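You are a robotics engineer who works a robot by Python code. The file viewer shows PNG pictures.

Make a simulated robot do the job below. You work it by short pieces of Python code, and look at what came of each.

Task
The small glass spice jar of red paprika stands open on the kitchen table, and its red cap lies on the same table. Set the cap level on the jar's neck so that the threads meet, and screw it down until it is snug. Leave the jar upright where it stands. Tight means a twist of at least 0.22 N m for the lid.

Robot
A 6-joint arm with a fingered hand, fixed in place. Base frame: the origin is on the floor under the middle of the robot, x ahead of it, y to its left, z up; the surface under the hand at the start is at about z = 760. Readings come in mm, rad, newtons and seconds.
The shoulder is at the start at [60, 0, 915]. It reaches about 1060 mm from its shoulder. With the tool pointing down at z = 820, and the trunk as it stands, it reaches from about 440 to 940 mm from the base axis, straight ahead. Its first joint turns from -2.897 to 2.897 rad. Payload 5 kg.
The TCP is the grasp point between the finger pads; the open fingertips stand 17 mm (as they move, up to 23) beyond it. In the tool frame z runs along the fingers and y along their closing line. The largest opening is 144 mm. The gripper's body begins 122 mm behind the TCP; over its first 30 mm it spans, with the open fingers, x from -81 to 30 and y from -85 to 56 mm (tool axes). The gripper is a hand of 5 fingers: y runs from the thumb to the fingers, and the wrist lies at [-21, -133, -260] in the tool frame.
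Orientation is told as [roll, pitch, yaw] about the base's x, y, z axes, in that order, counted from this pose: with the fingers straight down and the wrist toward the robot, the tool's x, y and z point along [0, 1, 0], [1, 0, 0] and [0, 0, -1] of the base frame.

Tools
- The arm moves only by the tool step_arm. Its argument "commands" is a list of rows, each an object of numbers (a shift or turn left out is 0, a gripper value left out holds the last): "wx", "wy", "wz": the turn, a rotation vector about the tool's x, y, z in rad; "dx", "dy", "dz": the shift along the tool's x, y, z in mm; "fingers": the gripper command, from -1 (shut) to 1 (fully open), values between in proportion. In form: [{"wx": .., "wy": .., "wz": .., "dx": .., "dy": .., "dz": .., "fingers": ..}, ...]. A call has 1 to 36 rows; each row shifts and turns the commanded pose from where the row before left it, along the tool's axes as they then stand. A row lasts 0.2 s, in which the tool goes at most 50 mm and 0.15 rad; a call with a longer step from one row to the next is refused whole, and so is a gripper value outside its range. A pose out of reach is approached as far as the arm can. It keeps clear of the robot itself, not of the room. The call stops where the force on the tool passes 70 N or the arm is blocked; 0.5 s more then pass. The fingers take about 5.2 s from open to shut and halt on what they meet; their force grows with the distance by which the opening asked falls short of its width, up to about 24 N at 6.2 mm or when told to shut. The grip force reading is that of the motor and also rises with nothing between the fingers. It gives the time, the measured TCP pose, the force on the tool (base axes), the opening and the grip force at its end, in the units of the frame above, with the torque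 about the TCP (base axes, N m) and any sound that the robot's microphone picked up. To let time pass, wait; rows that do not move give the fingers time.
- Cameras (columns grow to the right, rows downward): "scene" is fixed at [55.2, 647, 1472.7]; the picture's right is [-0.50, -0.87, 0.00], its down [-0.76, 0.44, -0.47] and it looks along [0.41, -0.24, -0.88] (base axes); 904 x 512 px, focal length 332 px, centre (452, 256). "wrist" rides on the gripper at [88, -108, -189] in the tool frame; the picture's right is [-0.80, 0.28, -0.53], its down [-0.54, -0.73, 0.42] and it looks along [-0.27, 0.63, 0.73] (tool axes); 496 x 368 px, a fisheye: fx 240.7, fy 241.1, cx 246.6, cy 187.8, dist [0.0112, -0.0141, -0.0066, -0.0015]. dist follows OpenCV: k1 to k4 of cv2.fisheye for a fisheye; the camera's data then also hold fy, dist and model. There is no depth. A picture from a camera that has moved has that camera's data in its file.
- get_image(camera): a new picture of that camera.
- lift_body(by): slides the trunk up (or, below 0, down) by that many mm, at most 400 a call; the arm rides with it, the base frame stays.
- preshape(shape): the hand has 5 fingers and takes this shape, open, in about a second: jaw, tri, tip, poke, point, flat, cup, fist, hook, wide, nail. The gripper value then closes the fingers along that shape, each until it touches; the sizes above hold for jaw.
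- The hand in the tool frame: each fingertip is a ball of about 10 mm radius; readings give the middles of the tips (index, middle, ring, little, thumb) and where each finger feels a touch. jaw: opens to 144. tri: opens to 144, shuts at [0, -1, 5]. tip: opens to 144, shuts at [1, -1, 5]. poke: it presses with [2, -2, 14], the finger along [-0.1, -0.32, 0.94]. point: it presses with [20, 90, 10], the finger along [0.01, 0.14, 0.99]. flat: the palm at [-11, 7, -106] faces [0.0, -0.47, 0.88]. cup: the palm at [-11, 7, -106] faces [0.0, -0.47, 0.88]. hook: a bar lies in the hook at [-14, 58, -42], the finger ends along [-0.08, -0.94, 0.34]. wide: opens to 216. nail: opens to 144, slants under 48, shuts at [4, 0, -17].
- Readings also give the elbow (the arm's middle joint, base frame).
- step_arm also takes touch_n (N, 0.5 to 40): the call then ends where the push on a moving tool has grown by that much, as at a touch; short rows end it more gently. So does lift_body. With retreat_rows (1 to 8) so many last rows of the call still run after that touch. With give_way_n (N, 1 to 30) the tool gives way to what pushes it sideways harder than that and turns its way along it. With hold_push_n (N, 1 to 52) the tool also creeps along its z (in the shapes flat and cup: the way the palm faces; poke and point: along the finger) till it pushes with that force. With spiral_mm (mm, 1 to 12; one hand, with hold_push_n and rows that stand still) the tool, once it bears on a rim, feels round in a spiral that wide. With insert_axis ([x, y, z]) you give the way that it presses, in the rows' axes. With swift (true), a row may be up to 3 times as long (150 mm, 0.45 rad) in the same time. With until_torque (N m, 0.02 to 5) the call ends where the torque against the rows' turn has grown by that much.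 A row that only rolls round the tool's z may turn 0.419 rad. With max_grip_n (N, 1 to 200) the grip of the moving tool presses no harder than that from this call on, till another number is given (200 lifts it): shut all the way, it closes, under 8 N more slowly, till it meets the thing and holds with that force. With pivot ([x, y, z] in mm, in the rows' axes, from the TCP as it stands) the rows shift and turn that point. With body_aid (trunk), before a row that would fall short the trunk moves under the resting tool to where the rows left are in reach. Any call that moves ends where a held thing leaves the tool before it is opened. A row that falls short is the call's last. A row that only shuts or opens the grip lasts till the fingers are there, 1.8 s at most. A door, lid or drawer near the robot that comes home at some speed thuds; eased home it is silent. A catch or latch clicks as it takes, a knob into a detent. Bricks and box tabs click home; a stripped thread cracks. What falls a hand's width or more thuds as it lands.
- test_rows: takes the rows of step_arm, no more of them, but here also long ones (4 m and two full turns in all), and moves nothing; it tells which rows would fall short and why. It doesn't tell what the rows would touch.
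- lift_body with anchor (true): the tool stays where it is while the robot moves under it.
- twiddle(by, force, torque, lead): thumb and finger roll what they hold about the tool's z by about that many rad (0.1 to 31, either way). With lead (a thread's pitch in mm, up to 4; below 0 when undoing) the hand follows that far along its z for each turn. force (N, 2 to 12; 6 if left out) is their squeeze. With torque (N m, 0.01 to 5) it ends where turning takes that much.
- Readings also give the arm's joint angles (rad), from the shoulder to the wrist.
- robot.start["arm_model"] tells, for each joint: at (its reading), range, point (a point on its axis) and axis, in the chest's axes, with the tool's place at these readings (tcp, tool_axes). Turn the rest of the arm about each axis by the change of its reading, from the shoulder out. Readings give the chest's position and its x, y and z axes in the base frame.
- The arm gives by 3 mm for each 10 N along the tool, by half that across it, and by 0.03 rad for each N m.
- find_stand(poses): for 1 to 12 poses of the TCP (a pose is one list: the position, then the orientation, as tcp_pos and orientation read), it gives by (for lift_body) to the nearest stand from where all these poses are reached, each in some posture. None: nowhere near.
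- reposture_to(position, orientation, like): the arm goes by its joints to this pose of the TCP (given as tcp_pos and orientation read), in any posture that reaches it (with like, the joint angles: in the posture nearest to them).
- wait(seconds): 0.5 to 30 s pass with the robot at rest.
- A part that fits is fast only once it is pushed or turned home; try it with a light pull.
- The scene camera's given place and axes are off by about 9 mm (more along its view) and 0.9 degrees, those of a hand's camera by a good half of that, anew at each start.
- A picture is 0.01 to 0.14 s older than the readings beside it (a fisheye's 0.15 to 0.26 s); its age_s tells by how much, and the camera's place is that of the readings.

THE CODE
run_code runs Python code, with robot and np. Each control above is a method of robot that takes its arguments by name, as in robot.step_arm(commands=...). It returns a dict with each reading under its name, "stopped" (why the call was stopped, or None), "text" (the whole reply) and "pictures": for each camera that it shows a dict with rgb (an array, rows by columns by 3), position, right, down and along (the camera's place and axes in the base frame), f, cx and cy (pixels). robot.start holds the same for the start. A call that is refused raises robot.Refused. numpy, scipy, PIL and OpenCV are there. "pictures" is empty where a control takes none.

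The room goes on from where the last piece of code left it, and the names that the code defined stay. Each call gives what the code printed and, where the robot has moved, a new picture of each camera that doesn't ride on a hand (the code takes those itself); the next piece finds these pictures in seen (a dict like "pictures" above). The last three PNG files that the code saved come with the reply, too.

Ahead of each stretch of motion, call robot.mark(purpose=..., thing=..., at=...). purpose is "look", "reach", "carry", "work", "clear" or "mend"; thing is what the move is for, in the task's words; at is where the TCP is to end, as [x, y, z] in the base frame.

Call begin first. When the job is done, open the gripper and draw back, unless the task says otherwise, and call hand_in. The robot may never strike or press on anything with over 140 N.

Request:
begin()

```text
The code runs in /workdir/runs/start0.
t: 0.0
tcp_pos: [469.7, 367.6, 1019.7]
orientation: [-0.002, 0.0, 0.0]
force: [0.4, -0.3, 0.3]
torque: [0.01, 0.01, -0.03]
finger_gap: 143.6
grasp_force: 0.1
shape: jaw
fingertips: [[8.6, 81.5, 4.8], [-16.1, 82.4, 5.9], [-39.6, 82.9, 0.6], [-60.7, 80.2, -25.6], [0.3, -83.9, 2.5]]
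joint angles: [-0.895, -0.031, 0.0, 1.672, -0.918, 1.325, 0.668]
elbow: [78.3, 23.0, 1268.4]
trunk travel left (down, up): [-324.0, 266.0]
chest position: [0.4, 0.8, 914.7]
chest axes: [[1.0, 0.0, -0.0004], [0.0, 1.0, -0.0013], [0.0004, 0.0013, 1.0]]
at 0 s; pictures: scene
```

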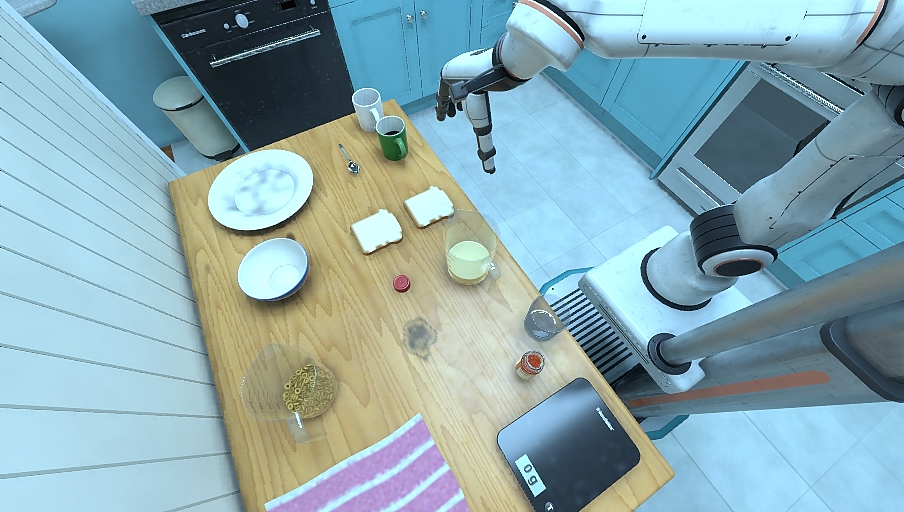

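```python
from PIL import Image
import cv2, json
s=robot.start
for k,v in s.items():
    if k not in('pictures','text'): print(k,v)
p=s['pictures']['scene']
print({k:v for k,v in p.items() if k!='rgb'})
def crop(p,x0,y0,x1,y1,sc,name):
    im=Image.fromarray(p['rgb'][y0:y1,x0:x1]).resize(((x1-x0)*sc,(y1-y0)*sc),Image.BICUBIC); im.save(name)
crop(p,370,180,620,420,4,'a.png')
w=robot.get_image(camera='wrist')
print(w['text'])
pw=w['pictures']['wrist']
print({k:v for k,v in pw.items() if k!='rgb'})
crop(pw,0,0,496,368,2,'w.png')
```

```text
stopped None
t 0.0
tcp_pos [469.7, 367.6, 1019.7]
orientation [-0.002, 0.0, 0.0]
force [0.4, -0.3, 0.3]
torque [0.01, 0.01, -0.03]
finger_gap 143.6
grasp_force 0.1
shape jaw
fingertips [[8.6, 81.5, 4.8], [-16.1, 82.4, 5.9], [-39.6, 82.9, 0.6], [-60.7, 80.2, -25.6], [0.3, -83.9, 2.5]]
joint angles [-0.895, -0.031, 0.0, 1.672, -0.918, 1.325, 0.668]
elbow [78.3, 23.0, 1268.4]
trunk travel left (down, up) [-324.0, 266.0]
chest position [0.4, 0.8, 914.7]
chest axes [[1.0, 0.0, -0.0004], [0.0, 1.0, -0.0013], [0.0004, 0.0013, 1.0]]
arm_model {'at': [-0.89466, -0.03072, 0.0, 1.67185, -0.91874, 1.3254, 0.66794], 'range': [[-2.86234, 2.86234], [-1.46608, 2.05949], [0.0, 0.0], [0.03491, 2.56563], [-2.86234, 2.86234], [-2.86234, 2.86234], [-3.00197, 3.00197]], 'point': [[59.7, -0.9, -171.4], [59.6, -1.1, 0.3], [57.6, -3.8, 106.3], [77.2, 20.4, 355.1], [160.8, 124.7, 385.1], [335.0, 341.8, 365.8], [377.2, 341.9, 309.9]], 'axis': [[0.0004, 0.0013, -1.0], [-0.78, 0.6258, 0.0005], [0.0, 0.0, 0.0], [-0.78, 0.6258, 0.0005], [0.6243, 0.7781, -0.069], [-0.1275, 0.6812, -0.7209], [0.6019, 0.0018, -0.7986]], 'slides': [False, False, False, False, False, False, False], 'tcp': [468.4, 363.7, 105.7], 'tool_axes': [[-0.0004, 1.0, 0.002], [1.0, 0.0004, 0.0001], [0.0001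, 0.002, -1.0]]}
{'position': array([  55.2,  647. , 1472.7]), 'right': array([-0.5014, -0.8652,  0.    ]), 'down': array([-0.7642,  0.4428, -0.4689]), 'along': array([ 0.4057, -0.2351, -0.8833]), 'f': 332.5, 'cx': 452.0, 'cy': 256.0, 'age_s': 0.092}
taken
{'position': array([ 361.3,  454.2, 1208.8]), 'right': array([ 0.2836, -0.7963,  0.5342]), 'down': array([-0.7267, -0.5419, -0.422 ]), 'along': array([ 0.6255, -0.2685, -0.7325]), 'f': 240.7, 'cx': 246.6, 'cy': 187.8, 'fy': 241.1, 'dist': array([ 0.0112, -0.0141, -0.0066, -0.0015]), 'model': 'fisheye', 'age_s': 0.205}
at 0 s; pictures: a.png, w.png
```

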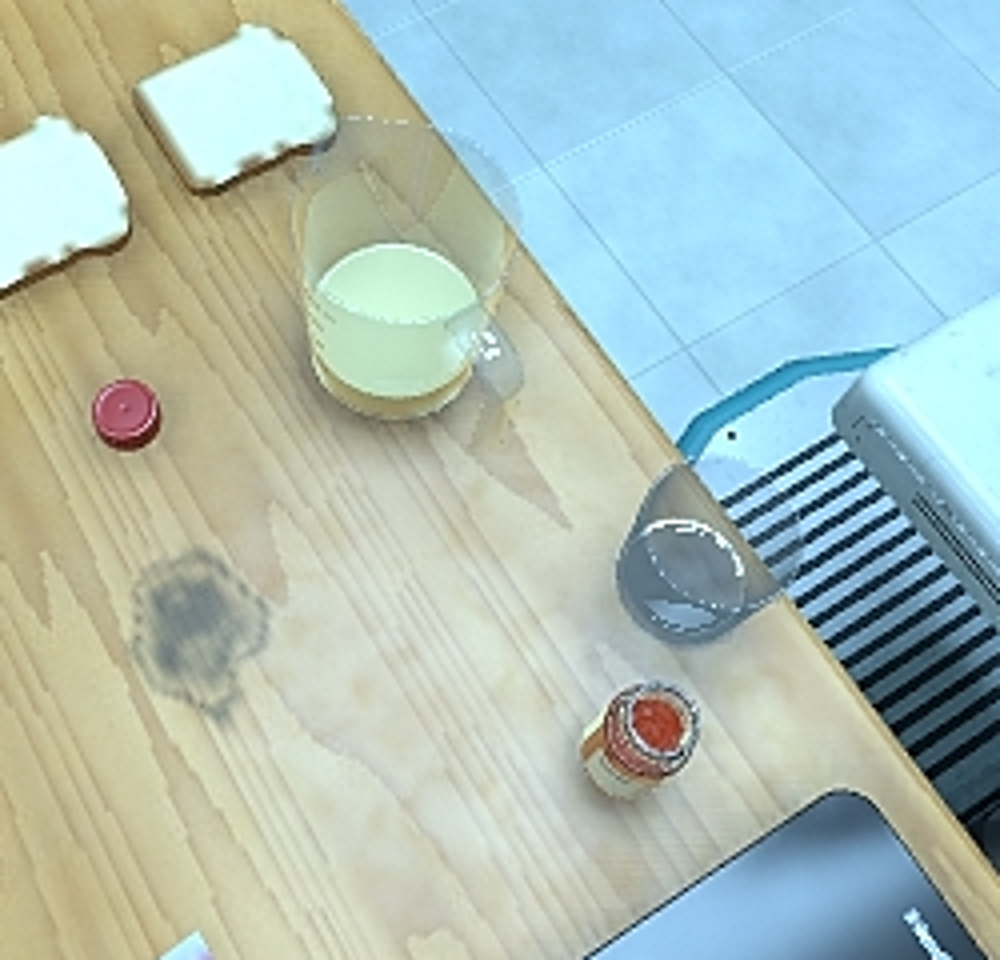

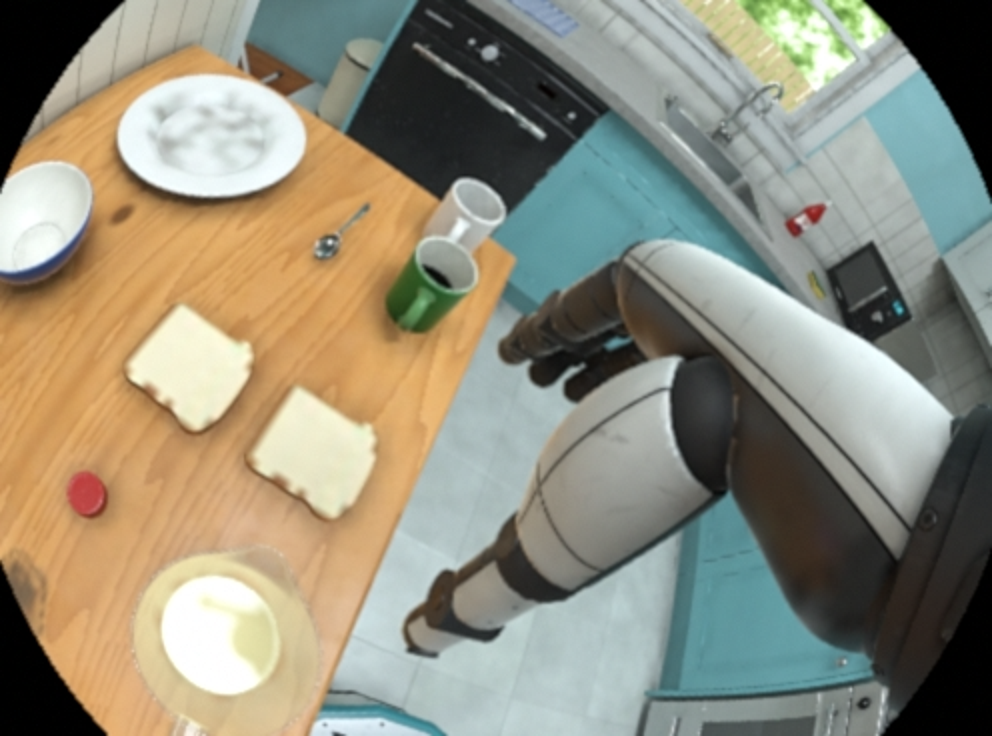

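```python
from scipy.spatial.transform import Rotation as Rot
from scipy.optimize import least_squares
def ray(p,u,v):
    if p.get('model')=='fisheye':
        K=np.array([[p['f'],0,p['cx']],[0,p['fy'],p['cy']],[0,0,1]])
        x,y=cv2.fisheye.undistortPoints(np.array([[[u,v]]],float),K,np.array(p['dist'],float))[0,0]
    else:
        x=(u-p['cx'])/p['f'];y=(v-p['cy'])/p['f']
    d=x*p['right']+y*p['down']+p['along'];return np.array(p['position']),d/np.linalg.norm(d)
def onz(p,u,v,z):
    o,d=ray(p,u,v);return o+d*(z-o[2])/d[2]
def proj(p,P):
    P=np.atleast_2d(P)-p['position'];c=np.stack([P@p['right'],P@p['down'],P@p['along']],1)
    if p.get('model')=='fisheye':
        r=np.hypot(c[:,0],c[:,1]);th=np.arctan2(r,c[:,2]);k=p['dist']
        td=th*(1+k[0]*th**2+k[1]*th**4+k[2]*th**6+k[3]*th**8)
        return np.stack([p['cx']+p['f']*td*c[:,0]/r,p['cy']+p['fy']*td*c[:,1]/r],1)
    return np.stack([p['cx']+p['f']*c[:,0]/c[:,2],p['cy']+p['f']*c[:,1]/c[:,2]],1)
def tri(rs):
    A=np.zeros((3,3));b=np.zeros(3)
    for o,d in rs:
        M=np.eye(3)-np.outer(d,d);A+=M;b+=M@o
    X=np.linalg.solve(A,b)
    return X,[np.linalg.norm(np.cross(X-o,d)) for o,d in rs]
p0=p;pw0=pw
crop(p,385,267,420,302,24,'a.png')
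crop(p,505,340,555,390,18,'b.png')
crop(pw,25,228,65,268,20,'c.png')
print(tri([ray(p,401.3,281.7),ray(pw,43.3,246.2)]))
print(onz(p,401.3,281.7,775),onz(p,526,370,760),onz(p,534,360,840))
for n,(u,v) in dict(jug=(467,265),glass=(540,324),scale_corner=(582,378),scale2=(497,435),tablecorner=(675,473),tc2=(395,100)).items(): print(n,onz(p,u,v,760))
```

```text
(array([376.63739585, 594.15019245, 773.1217595 ]), [np.float64(0.5717233534932685), np.float64(0.5717233534935856)])
[376.21552243 594.68607415 775.        ] [ 77.11127656 458.70705948 760.        ] [ 81.62598856 456.5856921  840.        ]
jug [343.46055252 438.48088527 760.        ]
glass [140.14732107 375.13068098 760.        ]
scale_corner [  7.43154029 369.50812752 760.        ]
scale2 [  9.03760525 575.57804442 760.        ]
tablecorner [-202.06924285  331.56398709  760.        ]
tc2 [968.7089173  330.53709119 760.        ]
at 0 s; pictures: a.png, b.png, c.png
```

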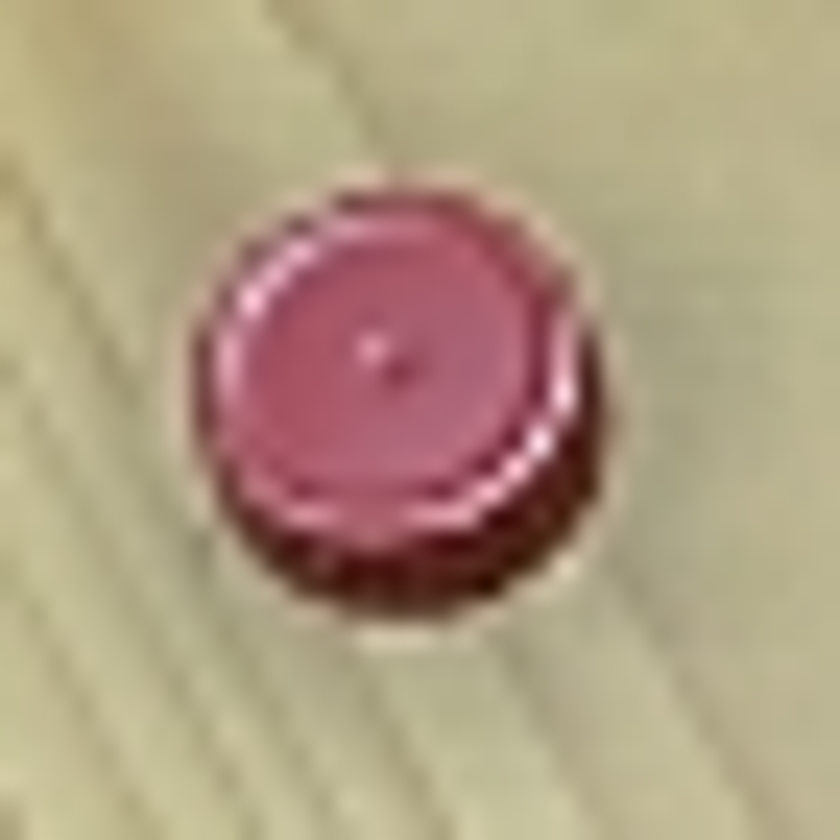

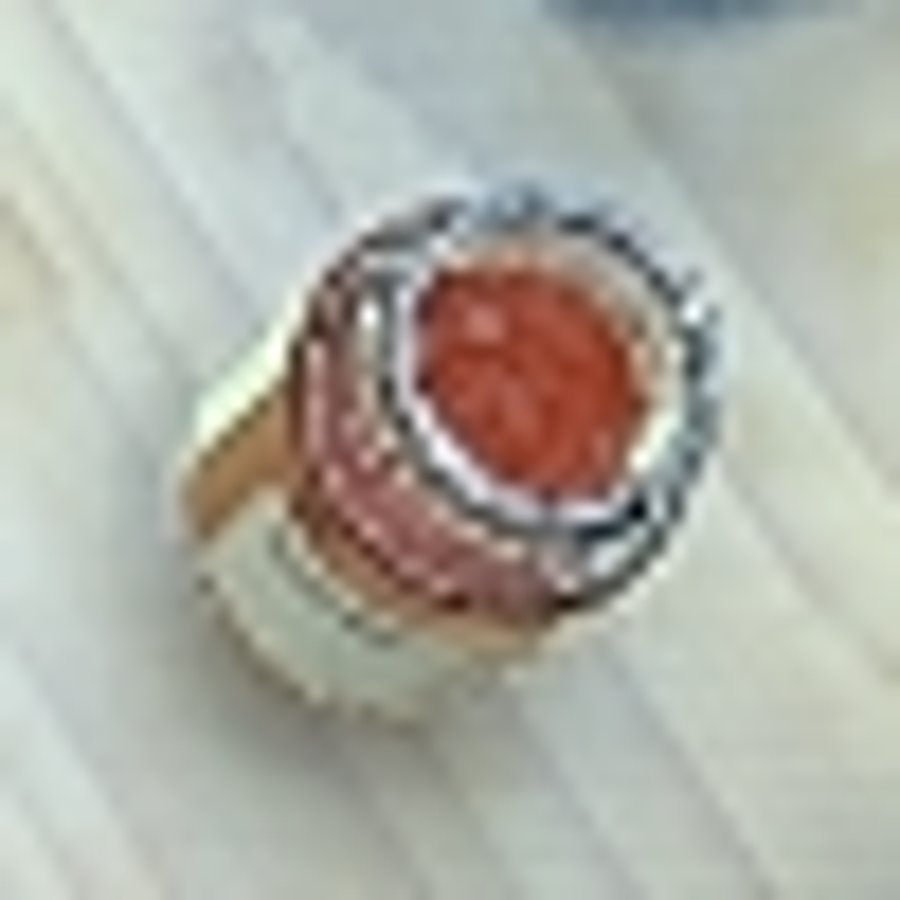

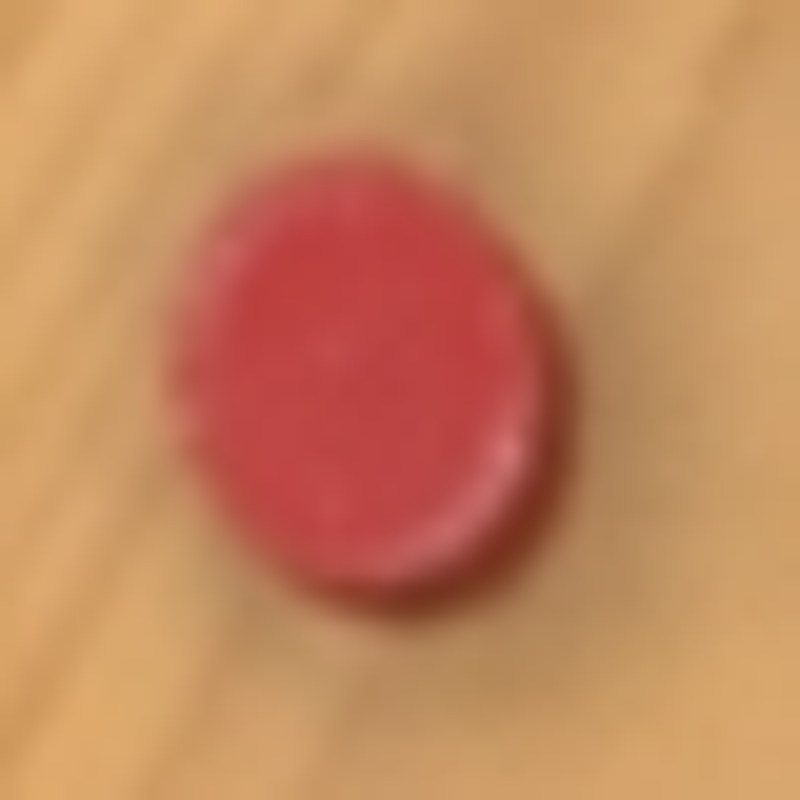

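```python
def circ(c,r,n=90):
    a=np.linspace(0,2*np.pi,n);return np.stack([c[0]+r*np.cos(a),c[1]+r*np.sin(a),np.full(n,c[2])],1)
def overlay(p,box,sc,curves,name,pts=(),gain=None):
    x0,y0,x1,y1=box
    im=np.array(Image.fromarray(p['rgb'][y0:y1,x0:x1]).resize(((x1-x0)*sc,(y1-y0)*sc),Image.BICUBIC))
    cols=[(255,0,255),(0,255,0),(0,0,255),(255,255,0),(0,255,255),(255,0,0)]
    for i,C in enumerate(curves):
        uv=(proj(p,C)-[x0,y0]+.5)*sc-.5
        for q in uv: cv2.circle(im,(int(round(q[0])),int(round(q[1]))),1,cols[i%6],-1)
    for P in pts:
        q=((proj(p,P)-[x0,y0]+.5)*sc-.5)[0]; cv2.circle(im,(int(round(q[0])),int(round(q[1]))),3,(0,255,0),1)
    Image.fromarray(im).save(name)
print('jug rim',tri([ray(p,370+408/4,180+220/4),ray(pw,113,322)]))
print('jug liq',tri([ray(p,370+396/4,180+320/4),ray(pw,110,317)]))
print('glass base',onz(p,370+680/4,180+580/4,760),[onz(p,370+722/4,180+532/4,z) for z in (840,850,860,870)])
crop(p,500,280,590,390,9,'a.png')
crop(p,430,195,515,295,9,'b.png')
am=s['arm_model']
A0=np.array(am['at']);PT=np.array(am['point']);AX=np.array(am['axis']);RG=np.array(am['range'])
T0=np.array(am['tcp']);R0=np.array(am['tool_axes']).T
RB=np.array([[0,1,0],[1,0,0],[0,0,-1.]]).T
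def Rof(o): return Rot.from_euler('xyz',o).as_matrix()@RB
def fk(q,ch=np.array([.4,.8,914.7]),Rc=np.array(s['chest axes']).T):
    R=np.eye(3);t=np.zeros(3);pts=[]
    for i in range(7):
        pts.append(Rc@(R@PT[i]+t)+ch)
        if i==2: continue
        Ri=Rot.from_rotvec(AX[i]/np.linalg.norm(AX[i])*(q[i]-A0[i])).as_matrix()
        t=t+R@(PT[i]-Ri@PT[i]);R=R@Ri
    return Rc@(R@T0+t)+ch,Rc@R@R0,np.array(pts)
idx=[0,1,3,4,5,6]
def ik(P,R,q0,**k):
    def f(x):
        q=np.zeros(7);q[idx]=x;a,b,_=fk(q,**k);return np.r_[a-P,300*Rot.from_matrix(b@R.T).as_rotvec()]
    r=least_squares(f,np.clip(np.array(q0)[idx],RG[idx,0]+1e-4,RG[idx,1]-1e-4),bounds=(RG[idx,0],RG[idx,1]));q=np.zeros(7);q[idx]=r.x;return q,np.linalg.norm(r.fun)
np.set_printoptions(precision=2,suppress=True,linewidth=170)
print(fk(A0)[:2])
for nm,P in (('cap',[377,594,770]),('jar',[80,457,845])):
    qm,e=ik(np.array(P),Rof([0,0,1.0]),A0)
    for rng in (range(60,300,20),range(40,-140,-20)):
        q=qm
        for y in rng:
            q,e=ik(np.array(P),Rof([0,0,np.radians(y)]),q);print(nm,y,q,round(e,1),fk(q)[2][3],fk(q)[2][5])
```

```text
jug rim (array([341.23593561, 434.33639805, 896.53609716]), [np.float64(0.008158516789873916), np.float64(0.008158516789815131)])
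jug liq (array([339.87108768, 435.8325807 , 789.61323043]), [np.float64(0.6866824441031188), np.float64(0.6866824441031051)])
glass base [138.35472877 376.48955615 760.        ] [array([138.02907151, 374.20684309, 840.        ]), array([136.71993493, 378.51841504, 850.        ]), array([135.41079835, 382.82998698, 860.        ]), array([134.10166176, 387.14155893, 870.        ])]
(array([ 468.84,  364.64, 1019.74]), array([[-0.,  1., -0.],
       [ 1.,  0.,  0.],
       [ 0., -0., -1.]]))
cap 60 [-1.05  0.41  0.    1.75 -0.1   0.39 -0.09] 0.0 [ 147.8   152.45 1224.19] [ 328.76  467.86 1030.18]
cap 80 [-0.97  0.45  0.    1.68  0.44  0.55 -1.01] 0.0 [ 167.03  155.67 1216.43] [ 374.83  459.01 1030.21]
cap 100 [-0.91  0.54  0.    1.55  0.51  0.85 -1.54] 0.0 [ 191.16  169.05 1199.18] [ 421.15  466.43 1030.22]
cap 120 [-0.88  0.65  0.    1.36  0.41  1.18 -1.9 ] 0.0 [ 216.5   190.05 1171.75] [ 462.13  489.24 1030.23]
cap 140 [-0.88  0.8   0.    1.12  0.23  1.54 -2.23] 0.0 [ 239.01  216.66 1133.01] [ 492.84  524.69 1030.23]
cap 160 [-0.9   0.98  0.    0.8  -0.02  1.93 -2.58] 0.0 [ 255.88  247.38 1079.12] [ 509.57  568.5  1030.22]
cap 180 [-0.94  1.16  0.    0.47 -0.34  2.35 -3.  ] 9.1 [ 260.42  274.69 1019.21] [ 502.92  607.76 1030.92]
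cap 200 [-1.03  0.97  0.    0.81 -0.33  2.07 -3.  ] 79.8 [ 221.5   268.87 1082.65] [ 432.05  620.19 1036.61]
cap 220 [-1.14  0.84  0.    1.04 -0.42  1.85 -3.  ] 147.0 [ 180.69  263.39 1121.26] [ 348.01  629.49 1032.65]
cap 240 [-1.26  0.73  0.    1.29 -0.56  1.61 -3.  ] 202.8 [ 141.23  251.62 1152.86] [ 259.71  619.73 1010.29]
cap 260 [-1.35  0.63  0.    1.56 -0.77  1.35 -3.  ] 241.8 [ 111.77  235.04 1176.86] [187.97 582.34 968.42]
cap 280 [-1.39  0.56  0.    1.82 -1.05  1.1  -3.  ] 260.8 [ 100.05  217.95 1193.2 ] [155.92 523.4  922.17]
cap 40 [-1.14  0.41  0.    1.74 -0.74  0.54  0.78] 0.0 [ 135.2   161.46 1222.92] [ 288.53  491.92 1030.16]
cap 20 [-1.21  0.47  0.    1.65 -0.99  0.84  1.16] 0.0 [ 128.84  182.37 1212.54] [ 258.96  528.31 1030.15]
cap 0 [-1.26  0.57  0.    1.5  -1.07  1.17  1.34] 0.0 [ 128.07  211.84 1192.49] [ 243.61  572.63 1030.15]
cap -20 [-1.28  0.69  0.    1.3  -1.12  1.51  1.44] 0.0 [ 133.1   245.22 1162.01] [ 244.35  619.54 1030.16]
cap -40 [-1.28  0.85  0.    1.04 -1.19  1.88  1.48] 0.0 [ 144.49  278.3  1119.64] [ 261.08  663.36 1030.16]
cap -60 [-1.25  1.04  0.    0.69 -1.34  2.33  1.41] 0.0 [ 162.47  308.55 1059.04] [ 291.8   698.83 1030.15]
cap -80 [-1.21  1.21  0.    0.39 -1.66  2.86  1.22] 11.8 [ 181.56  322.41 1002.9 ] [ 326.39  707.27 1030.81]
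cap -100 [-1.16  1.17  0.    0.45 -1.47  2.86  1.56] 32.9 [ 196.09  312.59 1016.1 ] [ 360.2   690.29 1032.95]
cap -120 [-1.1   1.17  0.    0.45 -1.26  2.86  1.9 ] 42.1 [ 213.88  304.13 1016.43] [ 399.49  671.68 1034.61]
jar 60 [-1.66 -0.24  0.    2.31 -0.82  0.71  0.87] 0.0 [  64.03  -46.5  1267.83] [  31.79  330.82 1105.15]
jar 80 [-1.52 -0.27  0.    2.34 -0.3   0.51  0.12] 0.0 [  56.97  -56.8  1266.34] [  77.82  321.96 1105.17]
jar 100 [-1.38 -0.23  0.    2.3   0.32  0.58 -0.86] 0.0 [  51.95  -42.17 1268.3 ] [ 124.12  329.4  1105.2 ]
jar 120 [-1.28 -0.14  0.    2.22  0.5   0.84 -1.51] 0.0 [  57.34   -9.53 1270.73] [ 165.11  352.22 1105.22]
jar 140 [-1.23 -0.02  0.    2.09  0.45  1.13 -1.93] 0.0 [  70.99   30.8  1269.33] [ 195.83  387.67 1105.23]
jar 160 [-1.23  0.11  0.    1.95  0.31  1.4  -2.27] 0.0 [  85.73   72.23 1262.44] [ 212.56  431.49 1105.23]
jar 180 [-1.26  0.23  0.    1.8   0.12  1.65 -2.58] 0.0 [  95.81  111.22 1251.03] [ 213.3   478.38 1105.22]
jar 200 [-1.31  0.33  0.    1.67 -0.09  1.89 -2.9 ] 0.0 [  98.48  145.22 1237.46] [ 197.95  522.7  1105.21]
jar 220 [-1.44  0.35  0.    1.62 -0.26  1.94 -3.  ] 44.4 [  81.17  156.62 1233.69] [ 133.38  545.95 1108.9 ]
jar 240 [-1.59  0.32  0.    1.68 -0.38  1.85 -3.  ] 105.5 [  57.28  146.88 1238.98] [  49.78  536.12 1103.65]
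jar 260 [-1.74  0.26  0.    1.81 -0.52  1.72 -3.  ] 159.4 [  37.75  127.56 1246.35] [ -27.56  500.88 1084.37]
jar 280 [-1.89  0.21  0.    1.98 -0.68  1.56 -3.  ] 202.9 [  25.43  105.32 1253.06] [ -86.29  445.65 1049.18]
jar 40 [-1.76 -0.15  0.    2.23 -1.03  1.02  1.24] 0.0 [  63.07  -15.8  1270.51] [  -8.45  354.9  1105.15]
jar 20 [-1.82 -0.04  0.    2.11 -1.1   1.31  1.45] 0.0 [  53.79   24.83 1269.92] [ -38.03  391.3  1105.16]
jar 0 [-1.83  0.09  0.    1.97 -1.11  1.58  1.6 ] 0.0 [  42.44   67.52 1263.89] [ -53.38  435.62 1105.16]
jar -20 [-1.8   0.21  0.    1.83 -1.1   1.82  1.72] 0.0 [  34.83  107.9  1253.07] [ -52.65  482.52 1105.16]
jar -40 [-1.75  0.31  0.    1.69 -1.08  2.04  1.83] 0.0 [  33.96  143.07 1239.65] [ -35.92  526.34 1105.16]
jar -60 [-1.69  0.39  0.    1.57 -1.04  2.22  1.97] 0.0 [  40.25  170.55 1226.53] [  -5.22  561.8  1105.17]
jar -80 [-1.61  0.45  0.    1.49 -0.95  2.33  2.15] 0.0 [  52.27  188.19 1216.73] [  35.76  584.62 1105.17]
jar -100 [-1.53  0.47  0.    1.46 -0.79  2.35  2.4 ] 0.0 [  67.34  194.44 1212.75] [  82.07  592.04 1105.18]
jar -120 [-1.45  0.45  0.    1.48 -0.57  2.27  2.71] 0.0 [  82.16  188.77 1215.66] [ 128.12  583.18 1105.19]
at 0 s; pictures: a.png, b.png
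```

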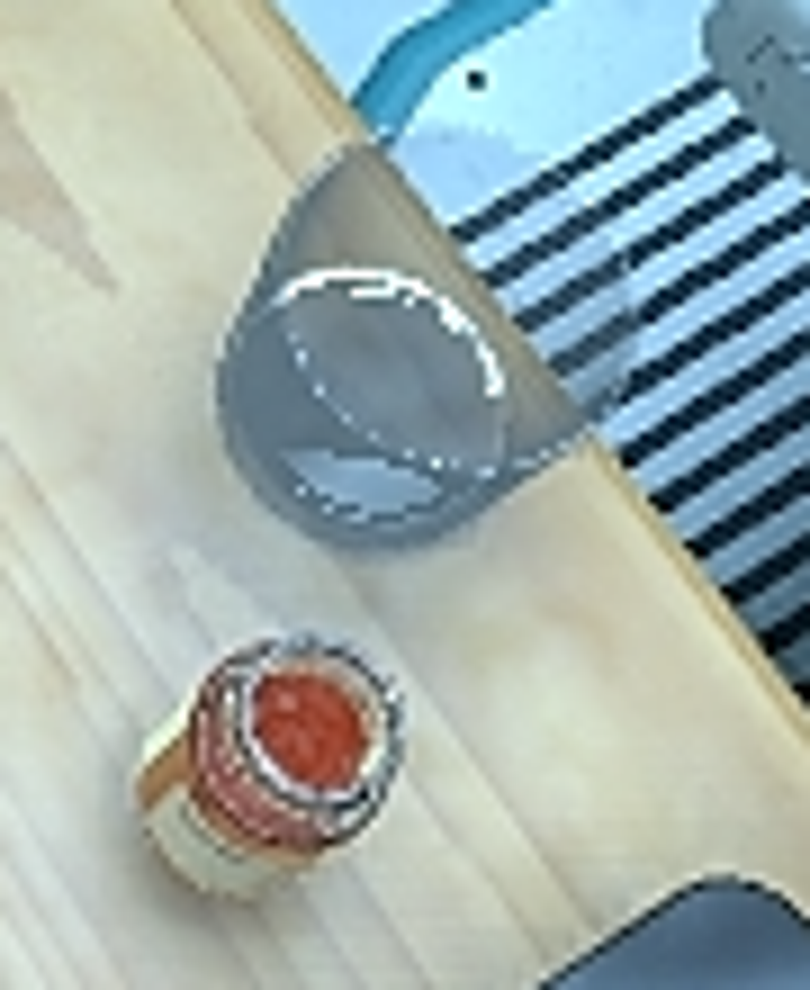

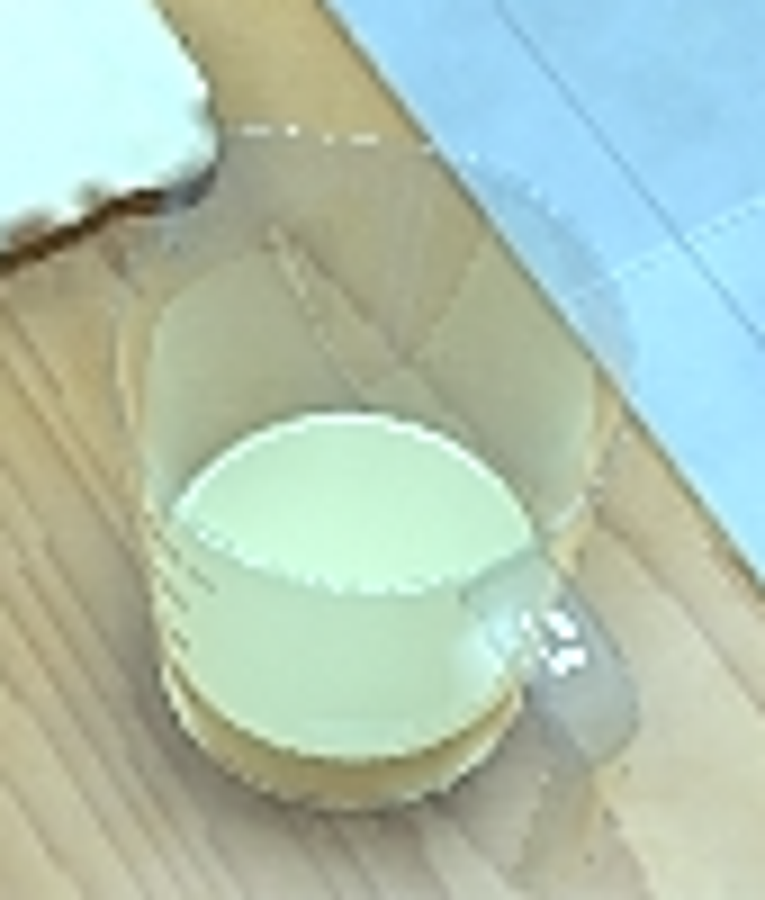

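```python
last=s
log=[]
shots=[(dict(s),pw0)]
def show(r):
    global last
    last=r;log.append(r);print(r['text'])
def rows_from(poses,P=None,R=None):
    P=np.array(last['tcp_pos'],float) if P is None else P
    R=Rof(last['orientation']) if R is None else R
    rows=[]
    for Pn,Rn,g in poses:
        d=R.T@(Pn-P);w=Rot.from_matrix(R.T@Rn).as_rotvec()
        row=dict(dx=d[0],dy=d[1],dz=d[2],wx=w[0],wy=w[1],wz=w[2])
        if g is not None: row['fingers']=g
        rows.append({k:float(v) for k,v in row.items()});P,R=Pn,Rn
    return rows
def gof(gap): return gap/72-1
def ease(n,a=0.25):
    t=(np.arange(n)+.5)/n;v=np.minimum(1,np.minimum(t,1-t)/a);return np.cumsum(v)/v.sum()
def bez(ps,t):
    ps=[np.array(x,float) for x in ps]
    while len(ps)>1: ps=[(1-t)*a+t*b for a,b in zip(ps,ps[1:])]
    return ps[0]
def snap(name='w.png'):
    pw=robot.get_image(camera='wrist')['pictures']['wrist'];shots.append((dict(last),pw));crop(pw,0,0,496,368,2,name);return pw
goal=np.array([374,594,865.])
poses=[(bez([s['tcp_pos'],[430,520,1020],[374,594,1000],goal],t),Rof([0,0,np.radians(100)*t]),gof(144+(62-144)*min(1,(i+1)/17))) for i,t in enumerate(ease(18))]
rows=rows_from(poses)
print(max(np.linalg.norm([r['dx'],r['dy'],r['dz']]) for r in rows),max(abs(r['wz']) for r in rows))
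for P,R,g in poses:
    gap=(g+1)*72
    tips=np.array([[0,-gap/2-10,12],[-16,gap/2+10,12],[-61,20,-20],[0,-75,-90]])@R.T+P
    print(P,[round(float(np.hypot(max(0,np.hypot(*(t[:2]-[341,435]))-70),max(0,t[2]-900))-12)) for t in tips])
tr=robot.test_rows(commands=rows);print(tr['text'])
```

```text
29.579955087071088 0.12875379727827047
[ 468.72  371.33 1019.7 ] [96, 174, 175, 198]
[ 465.75  382.34 1019.66] [96, 167, 170, 198]
[ 460.68  400.05 1019.4 ] [95, 157, 162, 197]
[ 453.4   423.53 1018.56] [95, 146, 153, 197]
[ 443.86  451.45 1016.51] [93, 137, 145, 195]
[ 434.28  476.84 1013.17] [89, 131, 138, 191]
[ 424.81  499.72 1008.31] [84, 128, 133, 186]
[ 415.65  520.08 1001.69] [78, 126, 129, 180]
[406.96 537.95 993.09] [69, 126, 126, 171]
[398.92 553.33 982.28] [58, 126, 123, 160]
[391.7  566.23 969.03] [47, 126, 121, 147]
[385.48 576.66 953.12] [36, 126, 119, 131]
[380.43 584.64 934.32] [29, 127, 119, 113]
[376.73 590.17 912.39] [30, 128, 120, 92]
[374.89 592.79 893.04] [36, 128, 122, 74]
[374.18 593.76 877.91] [40, 126, 125, 60]
[374.01 593.99 868.3 ] [43, 124, 127, 52]
[374. 594. 865.] [43, 124, 127, 49]
every row is in reach
fingertips at the last pose, as now bent (base frame): [[350.0, 670.0, 861.0], [374.0, 675.0, 860.0], [397.0, 680.0, 866.0], [419.0, 681.0, 892.0], [387.0, 510.0, 863.0]]
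at 0 s; pictures: scene
```

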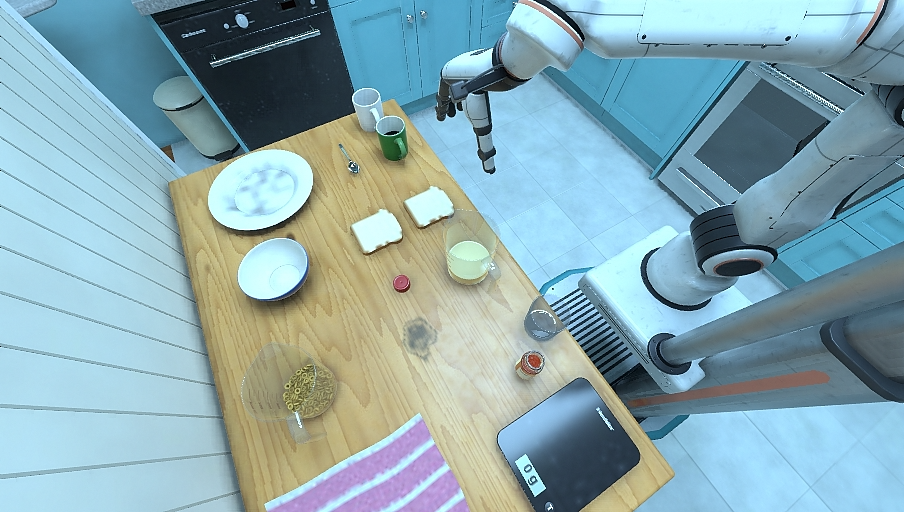

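```python
goal=np.array([374,594,845.])
robot.mark(purpose='reach',thing='red cap',at=[374,594,780])
show(robot.preshape(shape='tri'))
snap('w0.png')
poses=[(bez([last['tcp_pos'],[430,520,1020],[374,594,1010],goal],t),Rof([0,0,np.radians(100)*t]),gof(144+(60-144)*min(1,(i+1)/17))) for i,t in enumerate(ease(18))]
show(robot.step_arm(commands=rows_from(poses)))
pw=snap()
```

```text
t: 0.9
tcp_pos: [469.5, 367.8, 1020.1]
orientation: [-0.004, 0.002, 0.0]
force: [0.5, 0.8, 0.3]
torque: [-0.03, 0.01, -0.03]
finger_gap: 142.2
grasp_force: 0.1
shape: tri
fingertips: [[11.8, 81.1, 5.0], [-13.0, 81.6, 6.1], [-35.8, -10.1, -76.2], [-51.8, -14.4, -80.1], [0.3, -83.9, 2.5]]
joint angles: [-0.895, -0.03, 0.0, 1.669, -0.922, 1.33, 0.667]
elbow: [78.3, 23.0, 1268.4]
trunk travel left (down, up): [-324.0, 266.0]
chest position: [0.3, 0.8, 914.7]
chest axes: [[1.0, 0.0, -0.0004], [0.0, 1.0, -0.0013], [0.0004, 0.0013, 1.0]]
t: 5.6
tcp_pos: [372.7, 592.2, 843.7]
orientation: [-0.006, 0.002, 1.743]
force: [-0.2, 0.1, -0.9]
torque: [-0.02, -0.02, -0.05]
finger_gap: 60.9
grasp_force: 0.1
shape: tri
fingertips: [[13.4, 39.5, 5.9], [-13.1, 40.7, 5.1], [-35.1, -10.3, -78.7], [-51.5, -12.2, -88.4], [-0.7, -40.2, 3.8]]
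joint angles: [-0.916, 0.443, 0.0, 1.497, 0.379, 0.974, -1.436]
elbow: [175.8, 150.1, 1216.9]
joints allow a turn about the tool's z of: [0.524, -1.222]
trunk travel left (down, up): [-324.0, 266.0]
chest position: [1.1, 1.3, 915.3]
chest axes: [[1.0, 0.0, -0.0006], [0.0, 1.0, -0.0019], [0.0006, 0.0019, 1.0]]
at 6 s; pictures: scene, w0.png, w.png
```

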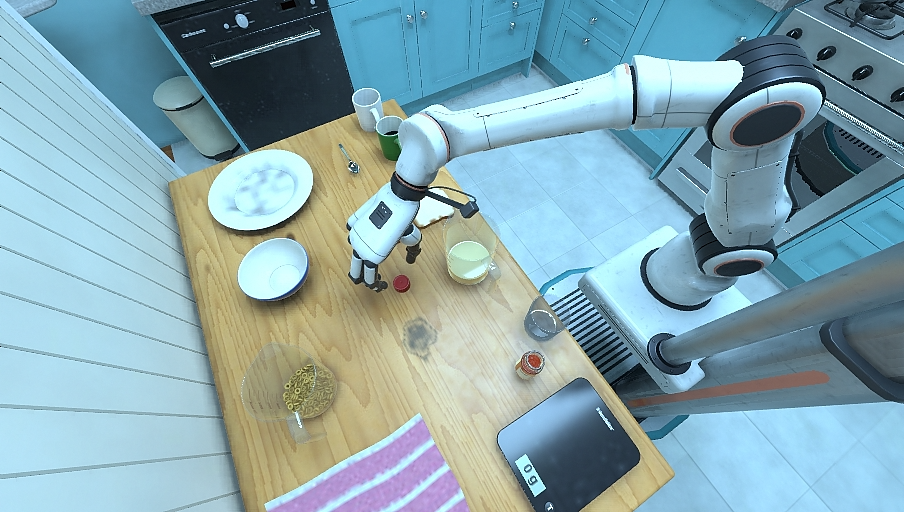

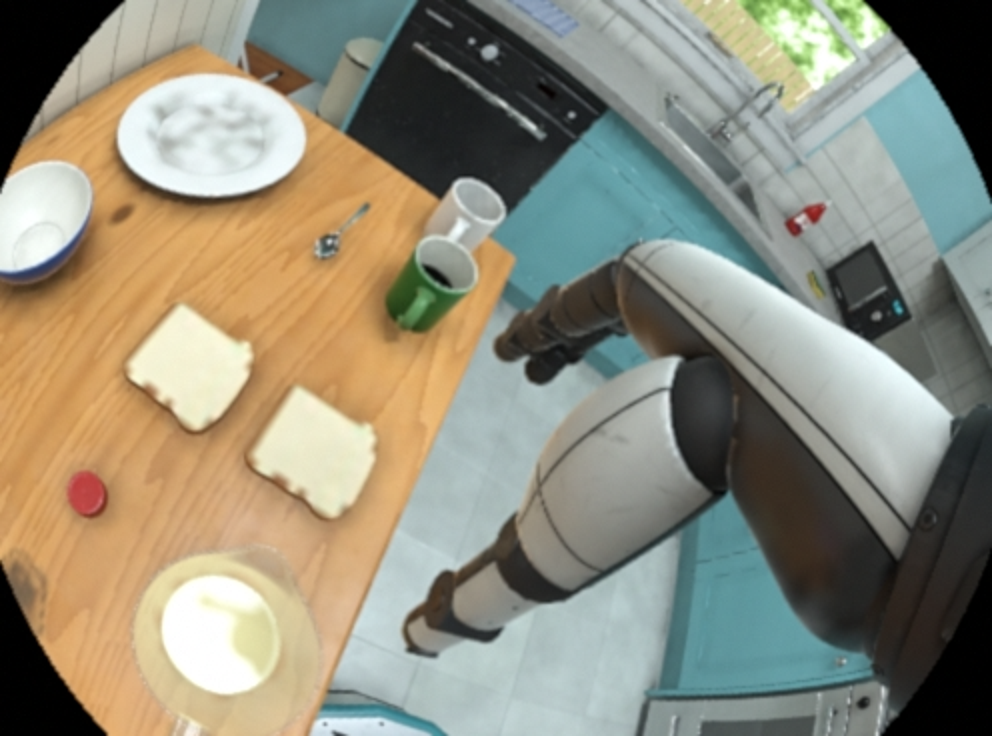

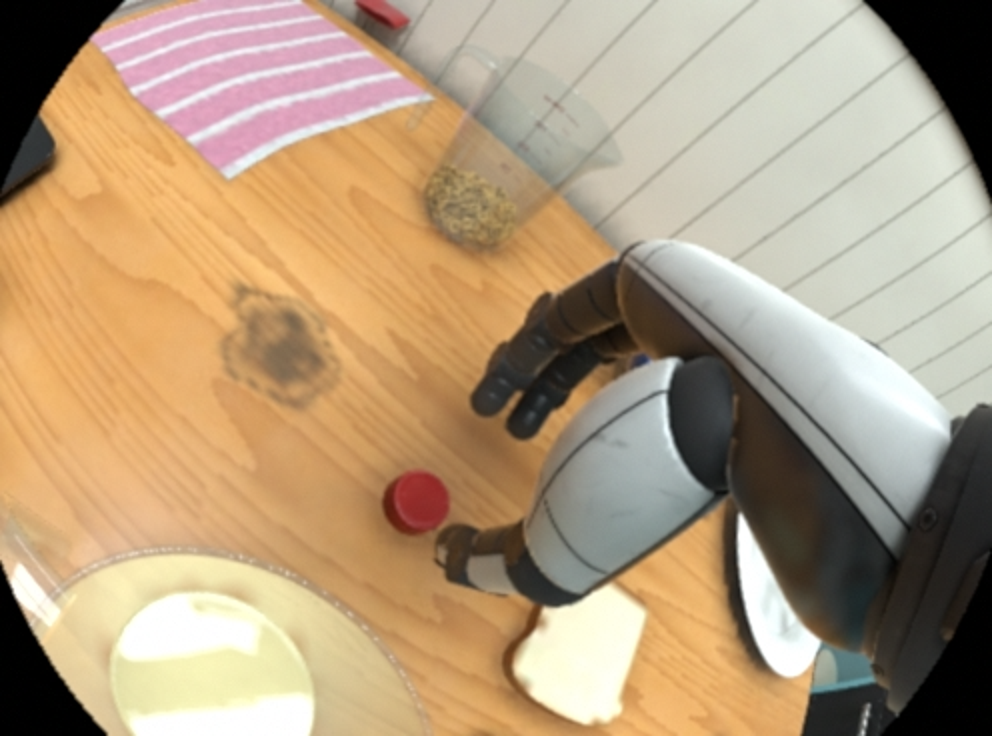

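```python
def tipsW(r): return np.array(r['fingertips'])@Rof(r['orientation']).T+r['tcp_pos']
def sph(p,c,r,n=40):
    d=c-p['position'];d/=np.linalg.norm(d);a=np.cross(d,[0,0,1.]);a/=np.linalg.norm(a);b=np.cross(d,a);t=np.linspace(0,2*np.pi,n)
    return c+r*(np.outer(np.cos(t),a)+np.outer(np.sin(t),b))
tw=tipsW(last)
X,e=tri([ray(pw0,42.6,245.9),ray(pw,210,249.3)]);print(X,e)
print(tri([ray(p0,400.7,281.6),ray(pw,210,249.3)]))
overlay(pw,(180,170,290,300),8,[circ(X,18.5),circ(X-[0,0,15],18.5)]+[sph(pw,tw[i],10) for i in (0,1,4)],'a.png')
def rect(p,z=760,box=(0,800,300,950),res=1.0):
    xs=np.arange(box[0],box[1],res);ys=np.arange(box[3],box[2],-res)
    G=np.stack(list(np.meshgrid(xs,ys))+[np.full((len(ys),len(xs)),z)],-1)
    uv=proj(p,G.reshape(-1,3)).reshape(len(ys),len(xs),2).astype(np.float32)
    return cv2.remap(p['rgb'],uv[...,0],uv[...,1],cv2.INTER_CUBIC),G,uv
Image.fromarray(np.vstack([np.hstack([rect(p0)[0],rect(pw0)[0]]),np.hstack([rect(pw)[0],rect(seen['scene'])[0]])])).save('b.png')
for r,q in shots:
    R=Rof(r['orientation']);print(R.T@(q['position']-r['tcp_pos']),1000*R.T@q['right'],1000*R.T@q['along'])
```

```text
[375.18 608.97 738.8 ] [np.float64(3.1950730961590272), np.float64(3.195073096159001)]
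(array([368.53, 594.48, 781.72]), [np.float64(5.344972319283566), np.float64(5.344972319283617)])
[  86.22 -108.4  -189.27] [-797.37  283.6  -532.61] [-267.03  625.5   733.04]
[  85.24 -107.68 -189.13] [-798.33  282.13 -532.08] [-266.97  626.26  732.52]
[  86.12 -105.79 -189.61] [-797.93  282.95 -532.29] [-264.84  628.5   731.35]
at 6 s; pictures: a.png, b.png
```

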